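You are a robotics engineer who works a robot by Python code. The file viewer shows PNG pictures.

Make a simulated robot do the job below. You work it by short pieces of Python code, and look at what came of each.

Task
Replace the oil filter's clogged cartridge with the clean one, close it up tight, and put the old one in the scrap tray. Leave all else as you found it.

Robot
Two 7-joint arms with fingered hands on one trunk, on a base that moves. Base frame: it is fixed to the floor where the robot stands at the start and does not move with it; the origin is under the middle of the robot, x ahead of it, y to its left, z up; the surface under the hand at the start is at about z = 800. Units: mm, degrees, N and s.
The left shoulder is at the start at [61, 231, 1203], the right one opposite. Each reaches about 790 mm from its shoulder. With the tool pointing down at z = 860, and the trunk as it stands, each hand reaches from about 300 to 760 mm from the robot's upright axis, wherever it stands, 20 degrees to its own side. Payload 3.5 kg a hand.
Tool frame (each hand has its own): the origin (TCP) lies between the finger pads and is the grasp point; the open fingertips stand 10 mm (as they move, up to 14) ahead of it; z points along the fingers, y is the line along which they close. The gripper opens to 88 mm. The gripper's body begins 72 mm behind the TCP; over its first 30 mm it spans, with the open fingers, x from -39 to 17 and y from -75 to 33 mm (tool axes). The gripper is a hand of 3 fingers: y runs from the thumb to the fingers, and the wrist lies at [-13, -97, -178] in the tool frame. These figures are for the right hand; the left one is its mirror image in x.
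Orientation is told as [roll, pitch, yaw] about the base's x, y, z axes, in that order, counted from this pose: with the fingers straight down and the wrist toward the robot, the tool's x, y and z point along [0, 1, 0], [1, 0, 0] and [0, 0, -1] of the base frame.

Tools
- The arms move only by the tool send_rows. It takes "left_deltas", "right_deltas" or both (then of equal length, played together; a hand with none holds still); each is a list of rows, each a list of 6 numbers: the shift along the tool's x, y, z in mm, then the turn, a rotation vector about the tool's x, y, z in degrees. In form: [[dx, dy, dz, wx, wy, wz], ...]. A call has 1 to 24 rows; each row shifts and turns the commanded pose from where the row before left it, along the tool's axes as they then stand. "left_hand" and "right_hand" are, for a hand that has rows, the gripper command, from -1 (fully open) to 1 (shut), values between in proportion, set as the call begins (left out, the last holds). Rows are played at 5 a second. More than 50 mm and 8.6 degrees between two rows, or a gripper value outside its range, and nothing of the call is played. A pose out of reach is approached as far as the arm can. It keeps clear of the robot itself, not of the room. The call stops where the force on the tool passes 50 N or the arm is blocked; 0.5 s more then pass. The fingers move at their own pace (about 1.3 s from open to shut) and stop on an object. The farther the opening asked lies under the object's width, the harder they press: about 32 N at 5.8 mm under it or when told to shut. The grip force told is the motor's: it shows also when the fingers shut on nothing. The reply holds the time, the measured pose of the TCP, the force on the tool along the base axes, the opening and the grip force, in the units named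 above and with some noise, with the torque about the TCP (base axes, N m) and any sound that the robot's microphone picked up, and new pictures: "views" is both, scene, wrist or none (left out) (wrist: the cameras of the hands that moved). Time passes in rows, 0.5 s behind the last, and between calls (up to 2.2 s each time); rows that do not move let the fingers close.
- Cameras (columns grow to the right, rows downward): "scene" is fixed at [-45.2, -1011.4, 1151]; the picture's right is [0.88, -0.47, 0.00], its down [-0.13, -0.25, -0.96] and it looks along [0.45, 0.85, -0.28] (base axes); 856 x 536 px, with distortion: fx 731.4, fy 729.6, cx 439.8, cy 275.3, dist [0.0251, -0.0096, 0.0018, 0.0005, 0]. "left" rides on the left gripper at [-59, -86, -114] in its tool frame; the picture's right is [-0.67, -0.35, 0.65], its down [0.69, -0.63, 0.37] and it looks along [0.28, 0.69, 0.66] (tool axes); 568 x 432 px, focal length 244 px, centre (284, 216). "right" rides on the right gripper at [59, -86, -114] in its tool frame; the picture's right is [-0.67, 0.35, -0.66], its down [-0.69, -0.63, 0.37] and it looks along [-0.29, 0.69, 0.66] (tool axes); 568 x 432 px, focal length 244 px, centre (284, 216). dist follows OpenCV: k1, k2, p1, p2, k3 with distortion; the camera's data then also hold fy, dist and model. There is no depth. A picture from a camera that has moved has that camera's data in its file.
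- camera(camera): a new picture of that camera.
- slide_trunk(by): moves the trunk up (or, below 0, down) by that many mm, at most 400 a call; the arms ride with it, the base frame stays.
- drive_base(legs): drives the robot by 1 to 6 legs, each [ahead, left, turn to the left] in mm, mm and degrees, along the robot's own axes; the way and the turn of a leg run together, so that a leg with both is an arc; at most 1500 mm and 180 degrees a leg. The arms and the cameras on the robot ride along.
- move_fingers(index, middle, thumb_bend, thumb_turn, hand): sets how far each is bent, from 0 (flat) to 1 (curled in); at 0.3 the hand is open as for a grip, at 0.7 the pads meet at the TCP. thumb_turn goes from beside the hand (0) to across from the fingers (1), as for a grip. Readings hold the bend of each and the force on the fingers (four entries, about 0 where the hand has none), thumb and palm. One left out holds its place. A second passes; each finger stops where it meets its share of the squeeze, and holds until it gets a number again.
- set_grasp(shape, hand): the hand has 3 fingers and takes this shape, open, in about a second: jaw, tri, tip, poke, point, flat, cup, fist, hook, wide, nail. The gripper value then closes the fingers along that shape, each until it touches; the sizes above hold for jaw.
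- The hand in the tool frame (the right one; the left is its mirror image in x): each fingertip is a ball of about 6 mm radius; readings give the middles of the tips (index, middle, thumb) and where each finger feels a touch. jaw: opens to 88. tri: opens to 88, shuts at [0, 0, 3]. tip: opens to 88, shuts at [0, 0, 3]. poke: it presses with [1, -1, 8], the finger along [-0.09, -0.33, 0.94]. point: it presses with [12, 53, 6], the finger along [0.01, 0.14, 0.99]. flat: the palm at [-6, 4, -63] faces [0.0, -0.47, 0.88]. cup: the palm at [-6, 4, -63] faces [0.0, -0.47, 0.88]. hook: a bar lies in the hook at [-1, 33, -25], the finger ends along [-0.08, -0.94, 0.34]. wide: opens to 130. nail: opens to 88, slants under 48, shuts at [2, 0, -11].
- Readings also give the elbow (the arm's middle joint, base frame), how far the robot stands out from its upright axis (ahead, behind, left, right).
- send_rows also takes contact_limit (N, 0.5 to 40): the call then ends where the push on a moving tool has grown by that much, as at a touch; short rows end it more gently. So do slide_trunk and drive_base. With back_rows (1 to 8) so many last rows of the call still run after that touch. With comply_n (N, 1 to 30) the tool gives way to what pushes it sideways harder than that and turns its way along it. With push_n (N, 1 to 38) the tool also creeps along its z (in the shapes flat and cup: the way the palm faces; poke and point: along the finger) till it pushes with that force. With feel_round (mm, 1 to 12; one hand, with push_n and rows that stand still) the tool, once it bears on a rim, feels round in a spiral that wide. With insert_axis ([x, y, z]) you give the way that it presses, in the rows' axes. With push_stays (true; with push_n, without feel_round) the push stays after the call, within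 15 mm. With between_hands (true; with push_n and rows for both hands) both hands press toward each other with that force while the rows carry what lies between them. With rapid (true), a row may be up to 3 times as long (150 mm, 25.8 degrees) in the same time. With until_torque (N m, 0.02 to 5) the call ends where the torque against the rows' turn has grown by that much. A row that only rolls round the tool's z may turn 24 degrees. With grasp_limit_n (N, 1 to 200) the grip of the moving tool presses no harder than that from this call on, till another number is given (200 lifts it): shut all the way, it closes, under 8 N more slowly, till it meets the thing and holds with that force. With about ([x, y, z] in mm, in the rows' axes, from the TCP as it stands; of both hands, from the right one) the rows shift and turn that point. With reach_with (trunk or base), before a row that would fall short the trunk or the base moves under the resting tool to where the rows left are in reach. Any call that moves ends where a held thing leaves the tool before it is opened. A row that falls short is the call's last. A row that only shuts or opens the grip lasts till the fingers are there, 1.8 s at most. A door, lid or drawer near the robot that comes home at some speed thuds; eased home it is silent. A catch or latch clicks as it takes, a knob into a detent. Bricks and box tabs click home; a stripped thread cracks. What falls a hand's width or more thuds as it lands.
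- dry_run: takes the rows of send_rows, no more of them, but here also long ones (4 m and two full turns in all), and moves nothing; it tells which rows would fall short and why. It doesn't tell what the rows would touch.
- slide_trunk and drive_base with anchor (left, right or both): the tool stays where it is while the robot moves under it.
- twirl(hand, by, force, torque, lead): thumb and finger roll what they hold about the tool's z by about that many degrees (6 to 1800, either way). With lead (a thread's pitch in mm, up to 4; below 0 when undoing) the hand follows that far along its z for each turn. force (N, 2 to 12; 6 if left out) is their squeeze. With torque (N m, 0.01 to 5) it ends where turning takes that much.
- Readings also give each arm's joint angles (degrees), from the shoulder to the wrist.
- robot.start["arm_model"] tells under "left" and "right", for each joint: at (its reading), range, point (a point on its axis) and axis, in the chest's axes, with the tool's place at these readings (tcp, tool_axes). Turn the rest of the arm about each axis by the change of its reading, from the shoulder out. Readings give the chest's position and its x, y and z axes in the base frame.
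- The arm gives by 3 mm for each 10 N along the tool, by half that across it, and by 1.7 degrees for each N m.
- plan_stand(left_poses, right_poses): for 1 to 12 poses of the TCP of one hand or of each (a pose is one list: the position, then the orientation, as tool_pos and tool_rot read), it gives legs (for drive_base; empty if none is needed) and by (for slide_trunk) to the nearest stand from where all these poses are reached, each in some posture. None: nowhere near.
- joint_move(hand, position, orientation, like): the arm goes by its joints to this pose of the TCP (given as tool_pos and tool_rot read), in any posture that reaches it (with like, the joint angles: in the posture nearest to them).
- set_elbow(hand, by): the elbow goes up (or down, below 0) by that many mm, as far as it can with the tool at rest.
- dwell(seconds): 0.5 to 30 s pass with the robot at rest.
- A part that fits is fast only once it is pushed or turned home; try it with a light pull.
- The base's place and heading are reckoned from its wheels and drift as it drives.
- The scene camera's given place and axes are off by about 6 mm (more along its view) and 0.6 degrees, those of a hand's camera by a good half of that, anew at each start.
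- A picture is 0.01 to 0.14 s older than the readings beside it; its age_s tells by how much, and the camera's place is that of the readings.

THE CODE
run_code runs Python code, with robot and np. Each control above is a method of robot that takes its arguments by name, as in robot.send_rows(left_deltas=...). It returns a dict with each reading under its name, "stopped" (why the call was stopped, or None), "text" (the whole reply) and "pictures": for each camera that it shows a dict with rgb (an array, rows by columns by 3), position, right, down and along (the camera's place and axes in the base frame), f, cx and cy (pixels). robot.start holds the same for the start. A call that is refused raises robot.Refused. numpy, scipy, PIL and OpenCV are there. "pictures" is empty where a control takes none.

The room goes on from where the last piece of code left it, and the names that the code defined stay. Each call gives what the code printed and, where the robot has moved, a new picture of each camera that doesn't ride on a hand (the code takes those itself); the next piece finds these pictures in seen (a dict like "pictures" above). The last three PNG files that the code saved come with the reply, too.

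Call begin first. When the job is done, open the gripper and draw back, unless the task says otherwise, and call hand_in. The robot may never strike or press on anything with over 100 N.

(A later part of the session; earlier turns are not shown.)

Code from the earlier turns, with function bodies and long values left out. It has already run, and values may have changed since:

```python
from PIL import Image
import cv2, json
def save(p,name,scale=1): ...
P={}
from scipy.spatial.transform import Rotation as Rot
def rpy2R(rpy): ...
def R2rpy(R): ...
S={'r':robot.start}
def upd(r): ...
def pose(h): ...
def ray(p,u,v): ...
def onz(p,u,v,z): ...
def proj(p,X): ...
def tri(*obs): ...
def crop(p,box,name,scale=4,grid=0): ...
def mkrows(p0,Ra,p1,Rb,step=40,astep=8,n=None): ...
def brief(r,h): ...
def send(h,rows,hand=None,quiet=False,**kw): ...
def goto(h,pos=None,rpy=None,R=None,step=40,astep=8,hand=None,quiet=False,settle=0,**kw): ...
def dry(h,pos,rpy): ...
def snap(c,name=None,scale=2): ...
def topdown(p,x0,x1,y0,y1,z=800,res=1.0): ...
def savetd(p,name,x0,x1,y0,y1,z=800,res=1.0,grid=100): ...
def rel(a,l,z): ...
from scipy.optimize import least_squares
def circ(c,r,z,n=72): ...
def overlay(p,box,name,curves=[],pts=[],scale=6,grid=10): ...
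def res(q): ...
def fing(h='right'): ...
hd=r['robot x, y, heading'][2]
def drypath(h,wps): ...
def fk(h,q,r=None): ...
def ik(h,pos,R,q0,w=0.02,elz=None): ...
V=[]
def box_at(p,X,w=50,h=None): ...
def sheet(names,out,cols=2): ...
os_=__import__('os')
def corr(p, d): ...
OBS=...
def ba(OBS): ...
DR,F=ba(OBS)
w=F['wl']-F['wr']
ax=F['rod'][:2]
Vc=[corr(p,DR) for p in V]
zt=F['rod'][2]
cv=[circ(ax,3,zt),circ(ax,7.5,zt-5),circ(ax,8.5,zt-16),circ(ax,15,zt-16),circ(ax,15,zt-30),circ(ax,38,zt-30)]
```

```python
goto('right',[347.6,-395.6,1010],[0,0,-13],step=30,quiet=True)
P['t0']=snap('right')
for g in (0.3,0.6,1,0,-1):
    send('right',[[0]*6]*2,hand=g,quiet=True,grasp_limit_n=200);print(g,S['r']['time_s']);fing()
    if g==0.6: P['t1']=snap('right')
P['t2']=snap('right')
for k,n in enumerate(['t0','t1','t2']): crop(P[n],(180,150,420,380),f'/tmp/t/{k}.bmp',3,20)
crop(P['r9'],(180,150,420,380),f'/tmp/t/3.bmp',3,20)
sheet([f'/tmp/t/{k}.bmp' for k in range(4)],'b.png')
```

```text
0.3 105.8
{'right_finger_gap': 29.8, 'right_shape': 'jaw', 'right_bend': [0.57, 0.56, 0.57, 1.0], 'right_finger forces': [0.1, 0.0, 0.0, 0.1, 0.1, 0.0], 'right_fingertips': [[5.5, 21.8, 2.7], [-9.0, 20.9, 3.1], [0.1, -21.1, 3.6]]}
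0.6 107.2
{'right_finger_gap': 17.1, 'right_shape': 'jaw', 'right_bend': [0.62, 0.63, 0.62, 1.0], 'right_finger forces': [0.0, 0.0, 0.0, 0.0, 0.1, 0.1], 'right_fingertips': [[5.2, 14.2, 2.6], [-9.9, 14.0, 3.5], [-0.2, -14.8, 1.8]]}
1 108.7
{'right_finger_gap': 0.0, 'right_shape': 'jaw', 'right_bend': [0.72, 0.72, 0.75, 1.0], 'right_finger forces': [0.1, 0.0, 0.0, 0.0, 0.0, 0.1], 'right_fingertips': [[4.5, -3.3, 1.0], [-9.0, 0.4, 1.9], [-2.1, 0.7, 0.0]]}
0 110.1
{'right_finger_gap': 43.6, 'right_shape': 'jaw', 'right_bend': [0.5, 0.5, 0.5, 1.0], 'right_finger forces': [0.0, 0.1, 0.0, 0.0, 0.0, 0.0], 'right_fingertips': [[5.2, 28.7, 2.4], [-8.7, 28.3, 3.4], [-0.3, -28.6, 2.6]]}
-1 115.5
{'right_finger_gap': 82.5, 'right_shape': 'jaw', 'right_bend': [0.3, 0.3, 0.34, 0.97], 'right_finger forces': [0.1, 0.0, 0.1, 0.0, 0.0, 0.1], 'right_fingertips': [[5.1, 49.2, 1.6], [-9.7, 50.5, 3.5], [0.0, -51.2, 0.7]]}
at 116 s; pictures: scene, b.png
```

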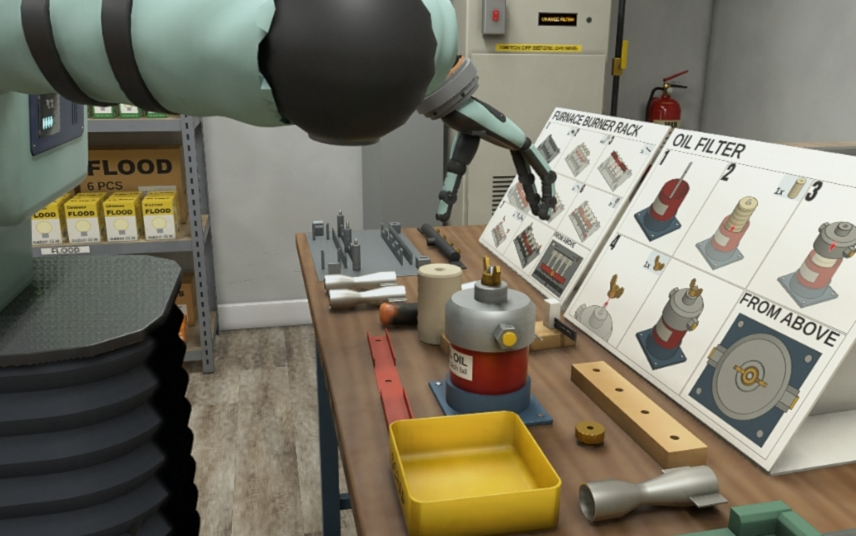

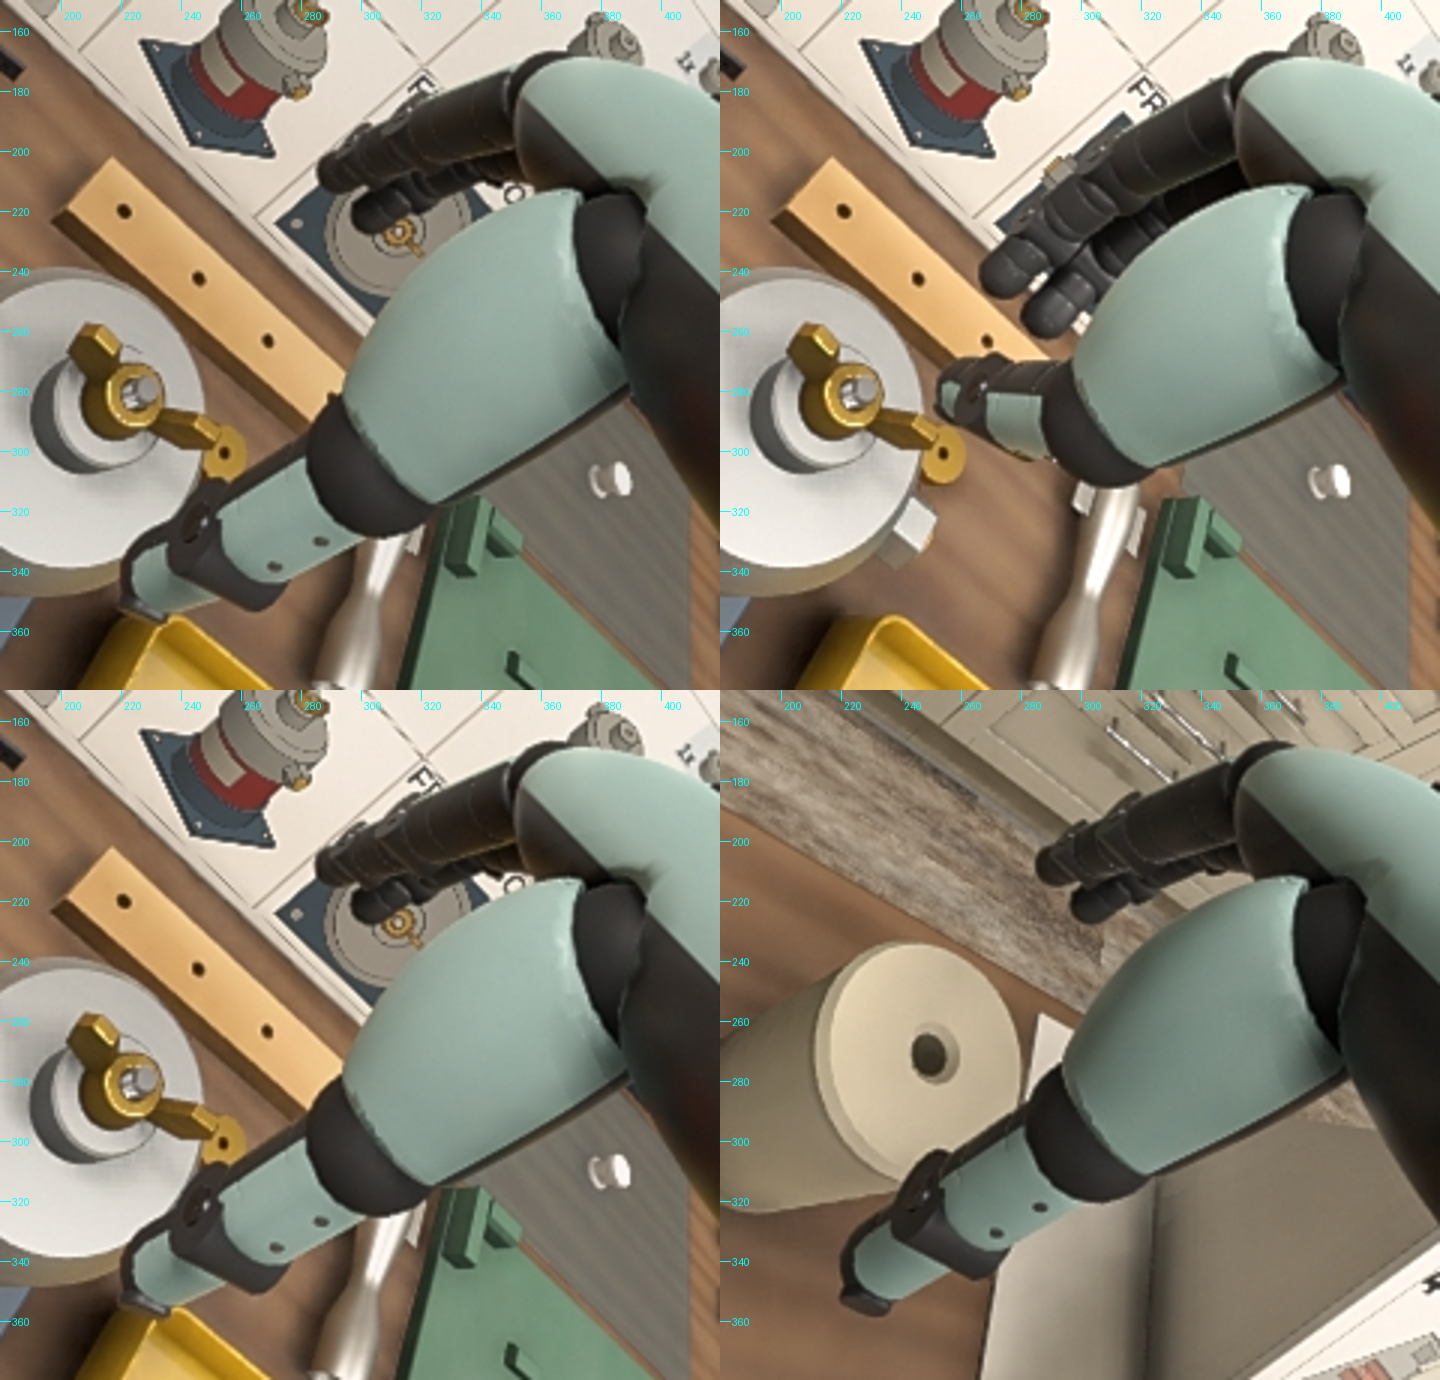

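```python
r=upd(robot.set_grasp(shape='tri',hand='right'))
send('right',[[0]*6]*2,hand=0.55,quiet=True);fing()
P['t1']=snap('right')
r=upd(robot.set_grasp(shape='jaw',hand='right'))
send('right',[[0]*6]*2,hand=0.43,quiet=True);fing()
AX=np.array([347.6,-395.6])
goto('right',[*AX,965],[0,0,-13.2],step=15,settle=2)
goto('right',[*AX,950],[0,0,-13.2],step=5,settle=2,contact_limit=2)
P['t2']=snap('right');P['s']=snap('scene')
crop(P['t1'],(180,190,340,330),'/tmp/t/0.bmp',5,20)
crop(P['t2'],(200,190,360,330),'/tmp/t/1.bmp',5,20)
sheet([f'/tmp/t/{k}.bmp' for k in range(2)],'b.png')
crop(P['s'],(430,200,560,330),'a.png',6,10)
```

```text
{'right_finger_gap': 19.0, 'right_shape': 'tri', 'right_bend': [0.61, 0.61, 0.62, 1.0], 'right_finger forces': [0.1, 0.0, 0.1, 0.1, 0.0, 0.0], 'right_fingertips': [[7.2, 15.9, 2.8], [-7.5, 16.5, 3.0], [0.0, -16.7, 1.6]]}
{'right_finger_gap': 25.6, 'right_shape': 'jaw', 'right_bend': [0.58, 0.59, 0.58, 1.0], 'right_finger forces': [0.0, 0.0, 0.0, 0.1, 0.1, 0.0], 'right_fingertips': [[5.4, 19.3, 2.4], [-8.7, 18.5, 3.0], [0.0, -19.0, 1.9]]}
right t 122.3 stop: None tool_pos=[346.1, -394.5, 963.0] tool_rot=[0.0, 0.2, -13.4] ft_force=[0.2, -0.6, -0.5] wrist_torque=[-0.02, 0.01, 0.01] finger_gap=25.4 grip_force=0.0
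   extra {'left_mean force': [0.18, -0.29, -0.11], 'right_mean force': [0.08, -0.28, -0.57], "right joints allow a turn about the tool's z of": [40.0, -160.0]}
right t 123.5 stop: None tool_pos=[347.0, -396.6, 951.4] tool_rot=[0.0, 0.3, -13.0] ft_force=[0.3, 0.9, 0.5] wrist_torque=[-0.03, 0.01, 0.0] finger_gap=25.4 grip_force=0.0
   extra {'left_mean force': [-0.42, -0.24, 0.11], 'right_mean force': [-0.25, 0.09, -0.08], "right joints allow a turn about the tool's z of": [40.0, -160.0]}
at 124 s; pictures: scene, b.png, a.png
```

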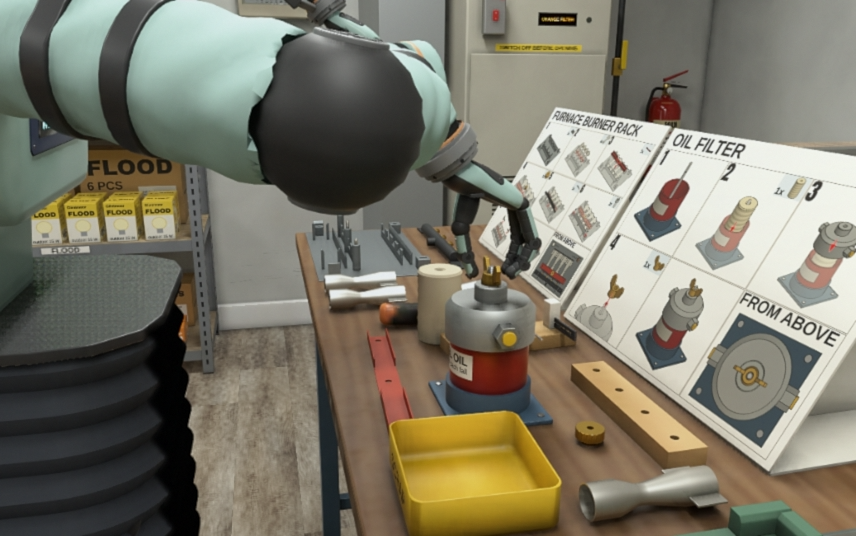

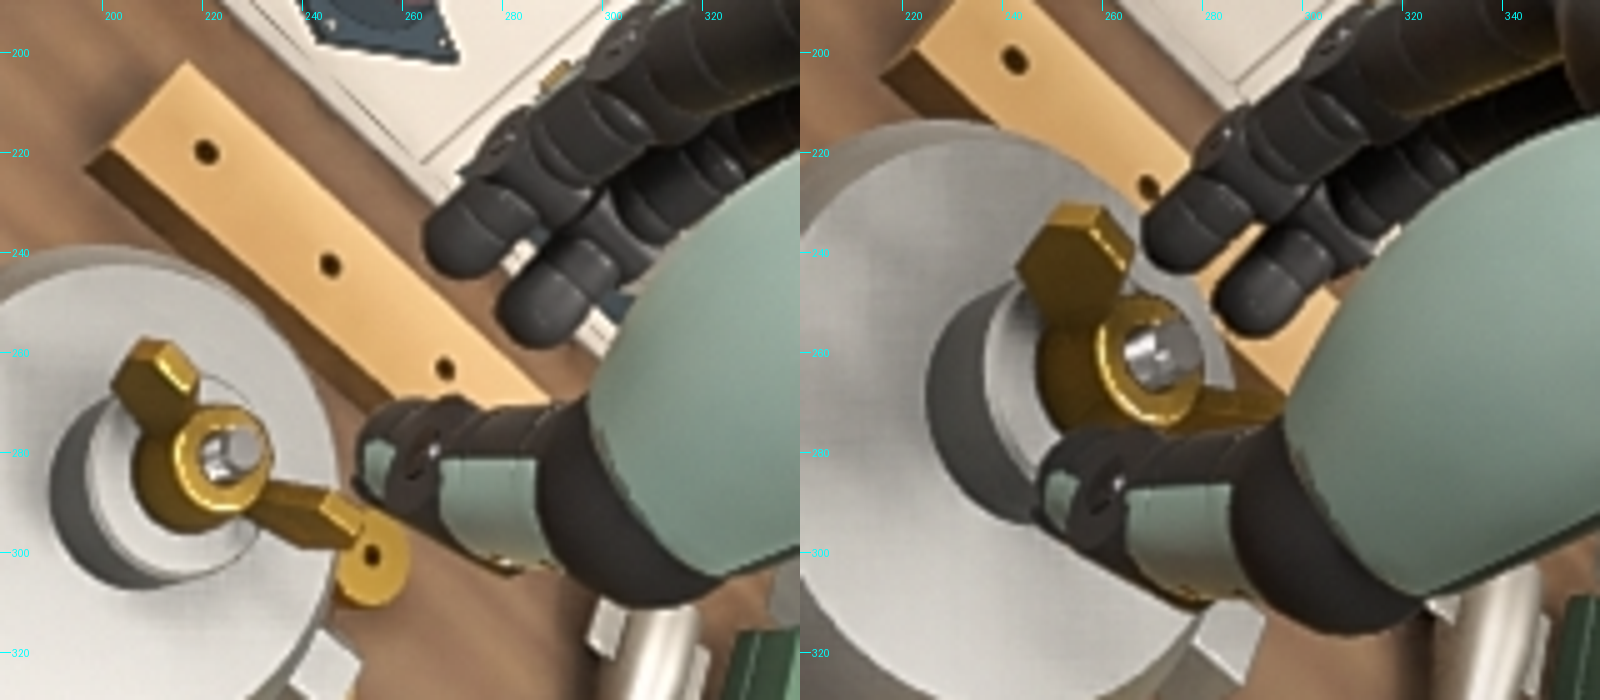

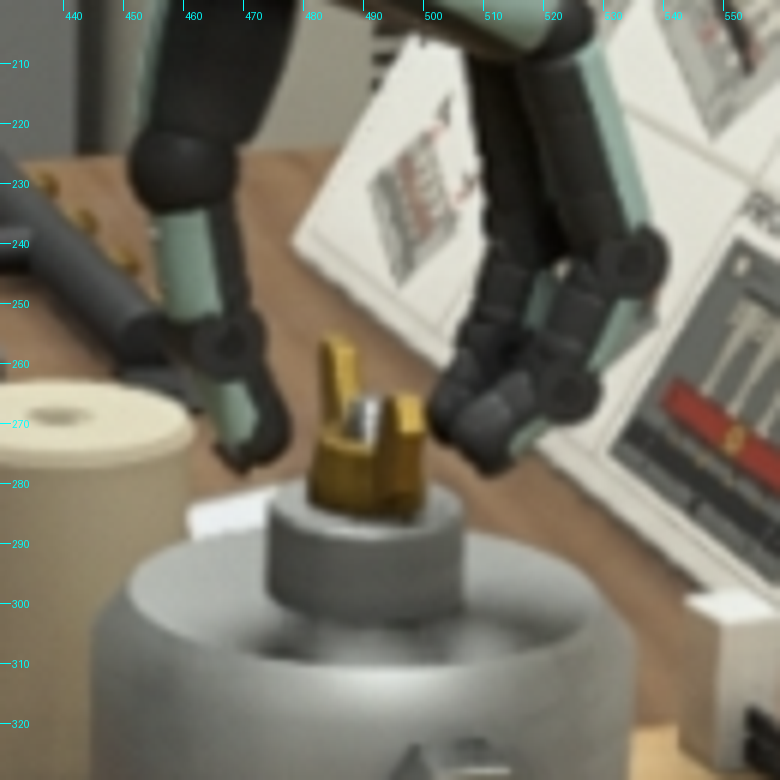

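```python
def fine(h,pos,rpy,n=2,tol=0.4,**kw):
    for i in range(n):
        p,R_=pose(h)
        if np.linalg.norm(p-pos)<tol and np.linalg.norm(Rot.from_matrix(R_.T@rpy2R(rpy)).as_rotvec(degrees=True))<0.4: break
        r=goto(h,pos,rpy,quiet=True,settle=1,**kw)
        if r['stopped']: return r
    return S['r']
goto('right',[*AX,975],[0,0,-13.2],step=15,quiet=True)
r=upd(robot.set_grasp(shape='tri',hand='right'))
send('right',[[0]*6]*2,hand=0.47,quiet=True);fing()
goto('right',[*AX,952],[0,0,-13.2],step=8,quiet=True)
fine('right',np.array([*AX,948]),[0,0,-13.2]);brief(S['r'],'right')
r=send('right',[[0,0,1,0,0,0]]*14,contact_limit=2);fing()
P['t2']=snap('right');P['s']=snap('scene')
crop(P['t2'],(200,190,360,330),'b.png',6,20)
crop(P['s'],(430,200,560,330),'a.png',6,10)
```

```text
{'right_finger_gap': 23.5, 'right_shape': 'tri', 'right_bend': [0.59, 0.59, 0.59, 1.0], 'right_finger forces': [0.0, 0.0, 0.1, 0.1, 0.0, 0.1], 'right_fingertips': [[7.9, 18.3, 3.5], [-7.1, 18.1, 3.7], [-0.2, -19.0, 3.2]]}
right t 129.5 stop: None tool_pos=[348.5, -395.3, 948.8] tool_rot=[0.3, 0.4, -13.5] ft_force=[0.4, -1.0, -0.4] wrist_torque=[0.0, -0.02, 0.0] finger_gap=24.4 grip_force=0.1
   extra {"right joints allow a turn about the tool's z of": [40.0, -160.0]}
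right t 131.2 stop: stopped in row 6 (right hand): the force on the tool changed by as much as was asked; the commanded pose now lies on the row's line, as far along as the tool got tool_pos=[348.1, -395.8, 944.9] tool_rot=[0.3, 0.4, -13.5] ft_force=[0.0, 0.5, 0.0] wrist_torque=[0.02, -0.02, 0.0] finger_gap=25.2 grip_force=0.1
   extra {"right joints allow a turn about the tool's z of": [40.0, -160.0], 'stopped in row 6 (right hand)': "the force on the tool changed by as much as was asked; the commanded pose now lies on the row's line, as far along as the tool got"}
{'right_finger_gap': 25.2, 'right_shape': 'tri', 'right_bend': [0.59, 0.6, 0.59, 1.0], 'right_finger forces': [0.0, 0.0, 0.0, 0.1, 0.0, 0.0], 'right_fingertips': [[7.9, 18.3, 3.5], [-6.7, 17.5, 2.9], [-0.4, -18.7, 2.5]]}
at 131 s; pictures: scene, b.png, a.png
```

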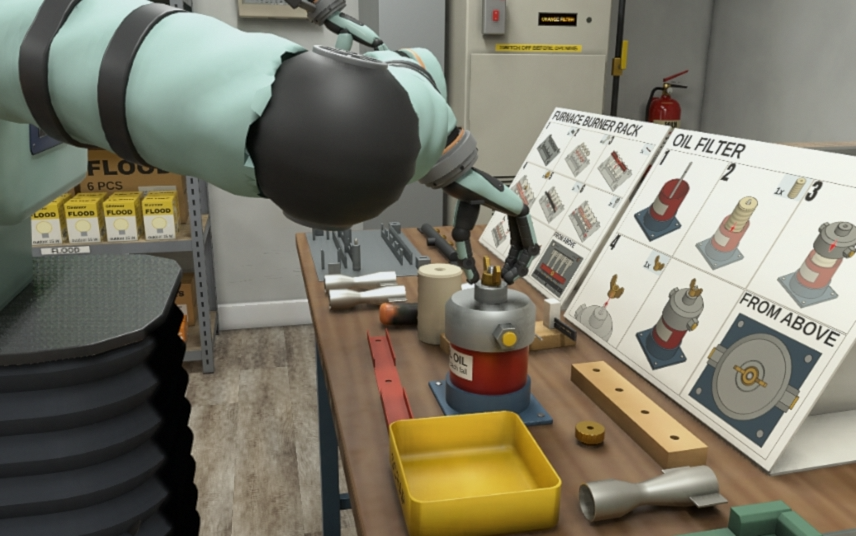

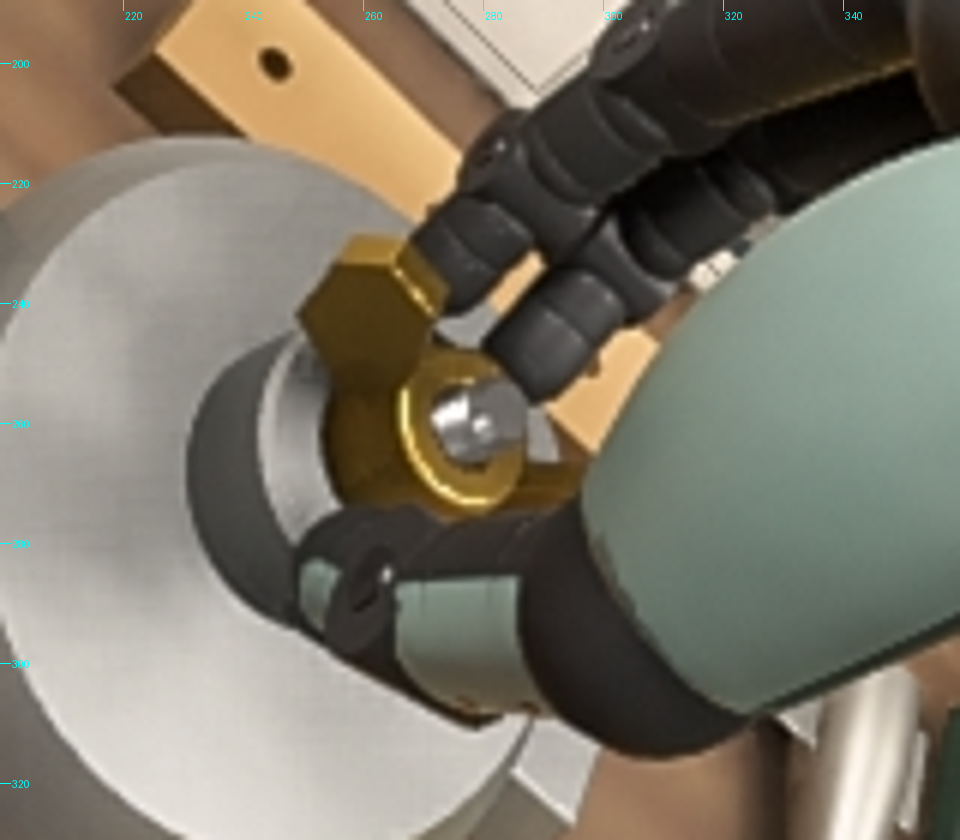

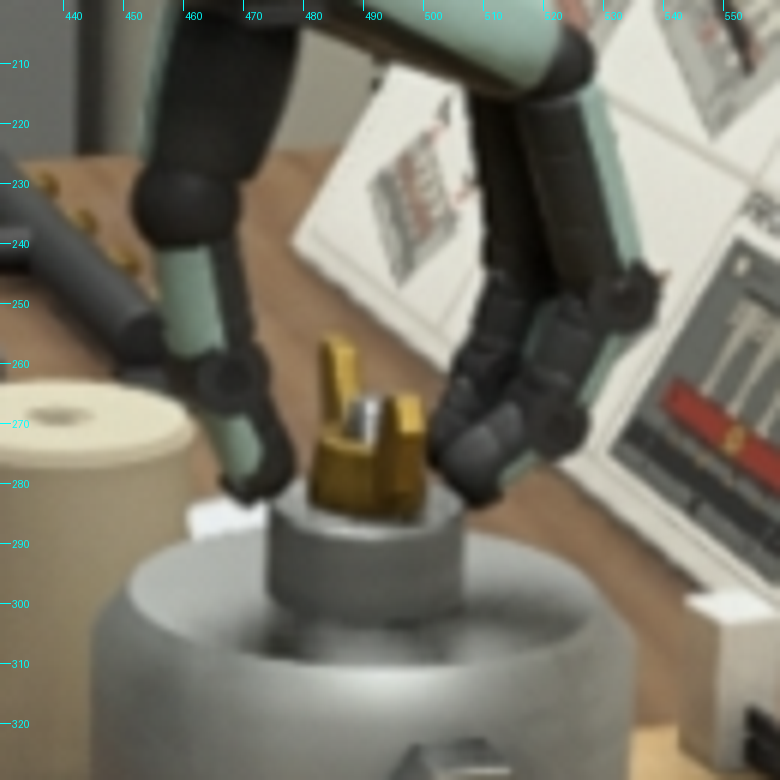

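```python
for i in range(4):
    r=send('right',[[0,0,0.8,0,0,0]]+[[0]*6]*3,quiet=True)
    print(r['right_tool_pos'],r['right_mean force'],r['right_finger forces'],r.get('right_touch'))
    if r['right_mean force'][2]>1.5: break
P['s']=snap('scene');crop(P['s'],(450,240,530,310),'a.png',10,10)
```

```text
[346.9, -395.9, 945.2] [0.23, 0.42, 0.81] [0.0, 1.0, 0.0, 0.0, 0.0, 0.1] [None, [-6.6, 16.2, 10.1], None]
[347.0, -395.9, 944.8] [0.48, -0.1, 2.77] [0.0, 2.3, 0.0, 0.0, 0.0, 0.0] [None, [-6.0, 17.0, 9.9], None]
at 133 s; pictures: scene, a.png
```

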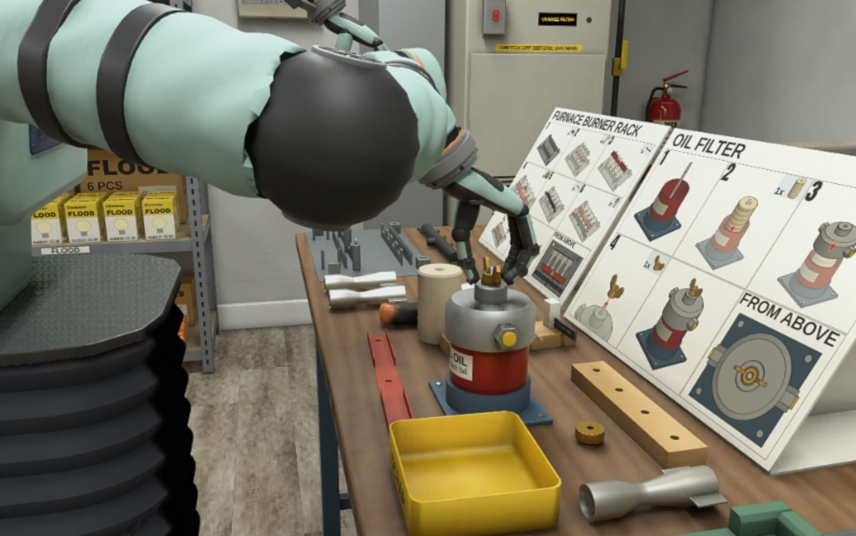

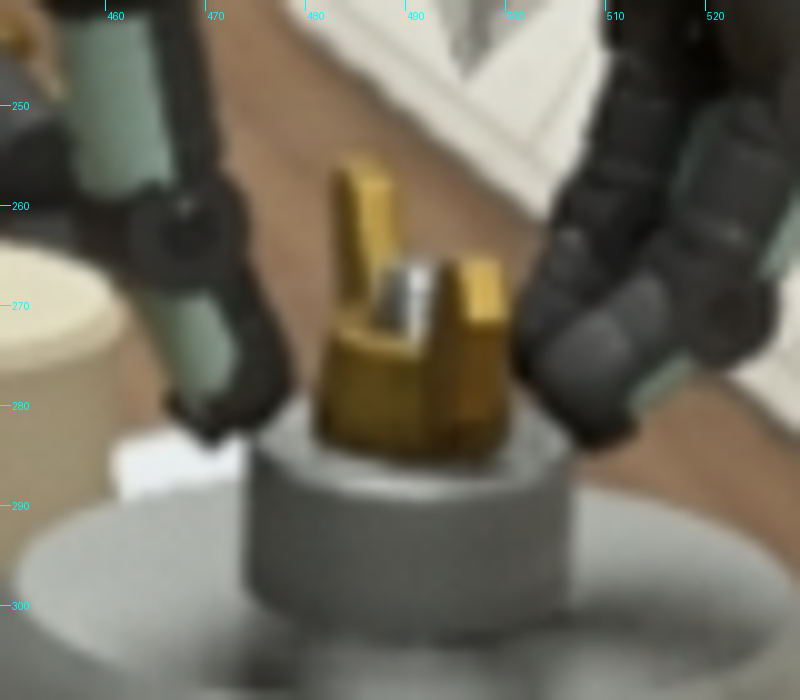

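```python
send('right',[[0,0,-1.6,0,0,0],[0]*6],quiet=True)
r=send('right',[[0]*6]*4,hand=1,grasp_limit_n=15);fing()
P['t2']=snap('right');P['s']=snap('scene')
crop(P['t2'],(220,200,330,310),'b.png',8,10)
crop(P['s'],(450,240,530,310),'a.png',10,10)
```

```text
right t 135.8 stop: None tool_pos=[347.2, -395.7, 945.3] tool_rot=[0.2, 0.4, -13.5] ft_force=[0.0, 0.7, -0.6] wrist_torque=[0.04, -0.02, -0.02] finger_gap=11.9 grip_force=10.6
   extra {'left_mean force': [-0.05, -0.15, 0.12], 'right_mean force': [0.53, 0.14, 0.15], 'right_touch': [[6.0, 7.7, 2.4], [-5.3, 8.3, 3.3], [-0.9, -9.2, 1.5]], "right joints allow a turn about the tool's z of": [40.0, -160.0]}
{'right_finger_gap': 11.9, 'right_shape': 'tri', 'right_bend': [0.66, 0.65, 0.64, 1.0], 'right_finger forces': [4.5, 5.7, 0.0, 0.0, 9.5, 0.0], 'right_fingertips': [[8.4, 11.2, 2.7], [-7.0, 10.1, 2.9], [1.8, -13.0, 2.4]], 'right_touch': [[6.0, 7.7, 2.4], [-5.3, 8.3, 3.3], [-0.9, -9.2, 1.5]]}
at 136 s; pictures: scene, b.png, a.png
```

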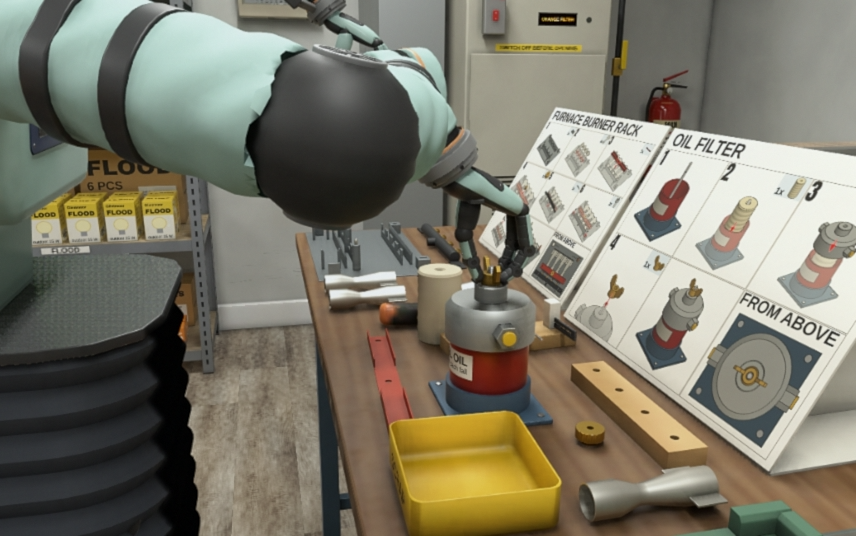

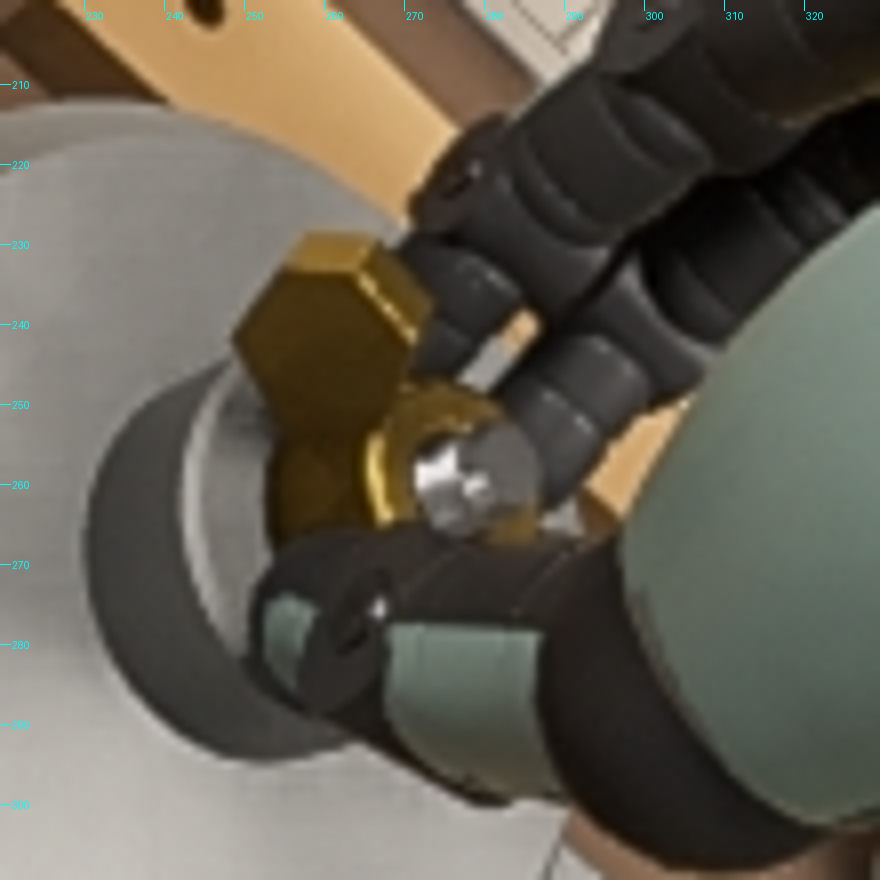

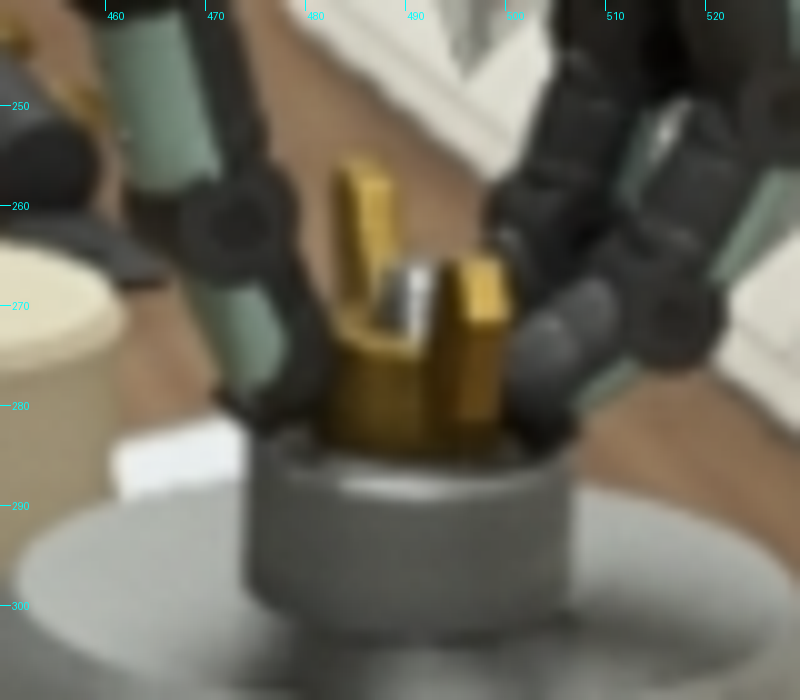

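```python
def st(r=None,h='right'):
    r=r or S['r']
    print('pos',r[h+'_tool_pos'],'rot',r[h+'_tool_rot'],'F',r.get(h+'_mean force',r[h+'_ft_force']),'T',r[h+'_wrist_torque'],'gap',r[h+'_finger_gap'],'ff',[r[h+'_finger forces'][i] for i in (0,1,4)],'touch',r.get(h+'_touch'),'STOP' if r['stopped'] else '',r['stopped'] or '',[f'{k}: {r[k]}' for k in r if any(s in k for s in('sound','hear','reach','micro'))])
r=send('right',[[0]*6]*3,hand=1,grasp_limit_n=28,quiet=True);st()
for i in range(5):
    r=send('right',[[0,0,0,0,0,-3]]*2+[[0]*6]*2,quiet=True,until_torque=1.0);st()
    if r['stopped']: break
P['t2']=snap('right');P['s']=snap('scene')
crop(P['t2'],(220,200,330,310),'b.png',8,10)
crop(P['s'],(450,240,530,310),'a.png',10,10)
```

```text
pos [346.9, -396.0, 944.9] rot [0.2, 0.3, -13.4] F [0.67, 2.4, 0.17] T [-0.1, -0.09, -0.04] gap 9.7 ff [10.5, 22.6, 24.9] touch [[5.4, 6.1, 1.8], [-5.8, 8.8, 6.5], [1.0, -8.2, 2.3]]   []
pos [348.6, -393.0, 944.2] rot [-0.4, 0.1, -7.3] F [0.76, 5.32, -0.05] T [-0.15, -0.03, -0.06] gap 8.6 ff [23.3, 25.0, 24.6] touch [[2.7, 8.4, 3.5], [-6.3, 9.3, 6.9], [2.3, -7.8, 2.3]]   []
pos [346.7, -393.3, 945.1] rot [-0.2, 0.2, -1.4] F [0.03, 5.64, -0.04] T [-0.1, -0.13, -0.04] gap 8.8 ff [9.8, 22.0, 26.8] touch [[5.7, 6.3, 2.2], [-5.1, 9.5, 7.4], [0.5, -7.8, 2.1]]   []
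pos [347.6, -392.4, 945.9] rot [0.3, -0.1, 4.7] F [-1.89, 7.78, -0.31] T [-0.05, -0.09, -0.07] gap 8.9 ff [11.6, 23.6, 28.2] touch [[4.2, 5.8, 2.0], [-5.9, 10.3, 6.5], [-2.1, -8.2, 2.4]]   []
pos [346.0, -391.7, 944.7] rot [0.3, 0.0, 10.5] F [-4.26, 8.18, 0.14] T [0.0, -0.06, -0.03] gap 8.7 ff [9.6, 22.5, 25.8] touch [[4.8, 5.2, 3.1], [-5.6, 9.2, 3.8], [-4.3, -8.4, 0.7]]   []
pos [345.6, -391.7, 944.5] rot [0.4, 0.2, 16.8] F [-4.8, 7.65, -0.06] T [0.0, -0.02, 0.03] gap 9.3 ff [8.1, 18.0, 24.0] touch [[3.5, 4.7, 2.1], [-8.1, 11.0, 2.9], [-3.3, -8.1, 0.8]]   []
at 142 s; pictures: scene, b.png, a.png
```

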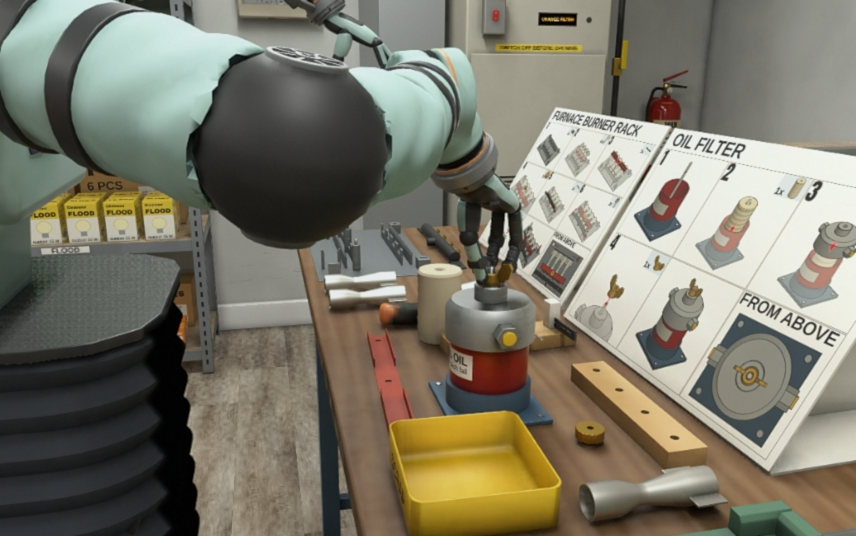

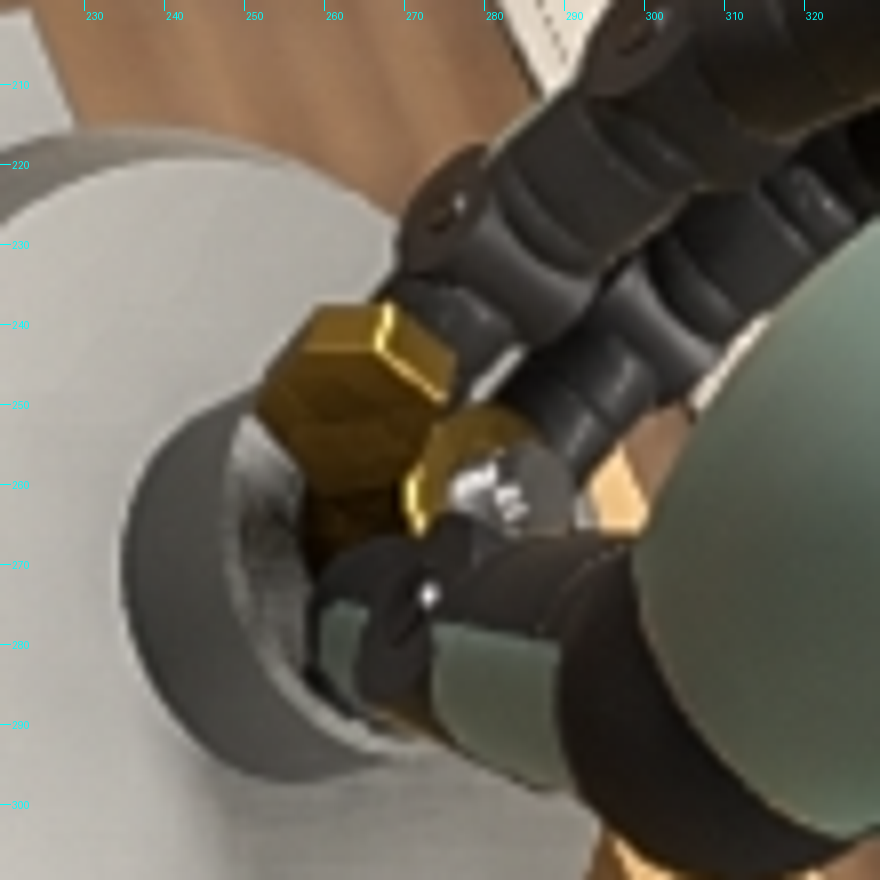

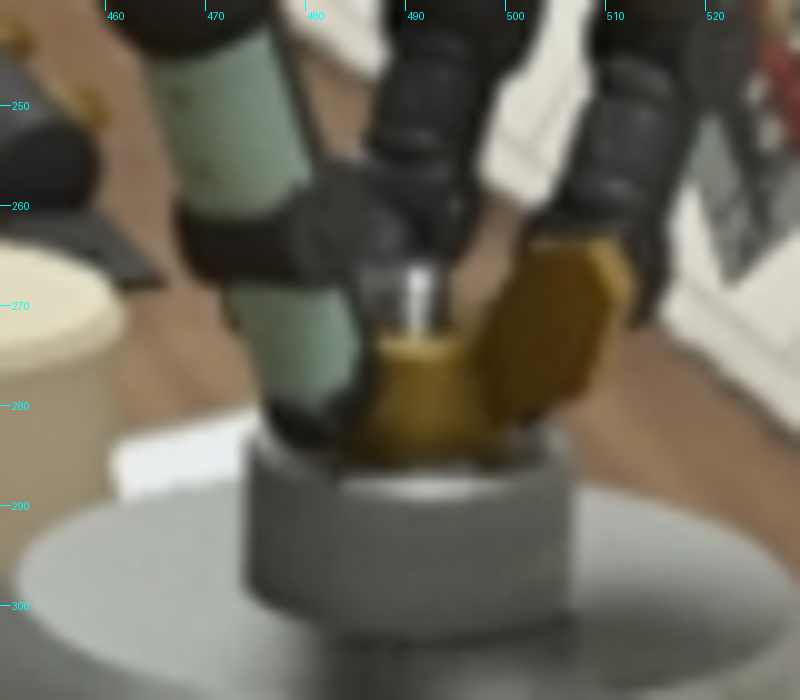

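```python
def g_of(gap): return float(np.clip(1-2*gap/88,-1,1))
send('right',[[0]*6]*2,hand=g_of(58),grasp_limit_n=10,quiet=True);st()
fine('right',np.array([*AX,946]),[0,0,17]);st()
DR0=DR.copy()
# nut model (heights over its underside)
WING=np.array([[8,1.5],[17,6],[22.5,14.5],[21,21],[15,22.5],[8,10]])
def nut_polys(c,z0,ang):
    a=np.radians(ang);u=np.array([np.cos(a),np.sin(a),0]);n=np.array([-u[1],u[0],0]);o=np.array([c[0],c[1],z0]);e=np.array([0,0,1.])
    out=[np.vstack([circ(c,10,z0,24),circ(c,8.6,z0+12,24)])]
    for s in (1,-1): out.append(np.array([o+s*r*u+h*e+t*n for r,h in WING for t in (-2,2)]))
    return out
def nut_mask(p,c,z0,ang,box,sc=4):
    m=np.zeros(((box[3]-box[1])*sc,(box[2]-box[0])*sc),np.uint8)
    for pl in nut_polys(c,z0,ang):
        uv=(proj(p,pl)+.5-box[:2])*sc
        cv2.fillConvexPoly(m,cv2.convexHull(np.round(uv).astype(np.int32)),1)
    return m
def brass(p,box,sc=4):
    im=cv2.resize(np.asarray(p['rgb']).astype(np.uint8)[box[1]:box[3],box[0]:box[2]],None,fx=sc,fy=sc,interpolation=cv2.INTER_CUBIC)
    hsv=cv2.cvtColor(im,cv2.COLOR_RGB2HSV)
    return ((hsv[...,0]>=14)&(hsv[...,0]<=32)&(hsv[...,1]>150)&(hsv[...,2]>25)).astype(np.uint8),im
def fit_nut(p,c,z0,angs=np.arange(0,180,4.),name=None):
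    box=np.array(box_at(p,[c[0],c[1],z0+12],52));b,im=brass(p,box)
    def sc(c,z,a):
        m=nut_mask(p,c,z,a,box);return (m&b).sum()-0.35*(m&(1-b)).sum()
    a=max(angs,key=lambda a:sc(c,z0,a))
    a=max(np.arange(a-4,a+4.1,1),key=lambda a:sc(c,z0,a))
    if name:
        m=nut_mask(p,c,z0,a,box);cs,_=cv2.findContours(m,cv2.RETR_EXTERNAL,cv2.CHAIN_APPROX_NONE);im=im.copy();cv2.drawContours(im,cs,-1,(255,0,255),1)
        Image.fromarray(np.hstack([im,np.dstack([b*255]*3)])).resize((1664,832)).save(name)
    return a%180
p=snap('right');print(fit_nut(p,AX,935,name='a.png'))
print(fit_nut(V[0],AX,933,name='b.png'))
```

```text
pos [346.1, -392.1, 945.2] rot [0.4, 0.3, 16.8] F [-0.07, 0.39, 0.61] T [0.01, 0.03, -0.01] gap 57.7 ff [0.0, 0.0, 0.0] touch None   []
pos [346.7, -394.6, 946.8] rot [-0.3, 0.2, 16.8] F [-0.5, 0.3, 0.0] T [0.0, 0.01, 0.02] gap 57.8 ff [0.1, 0.0, 0.0] touch None   []
118.0
81.0
at 146 s; pictures: scene, a.png, b.png
```

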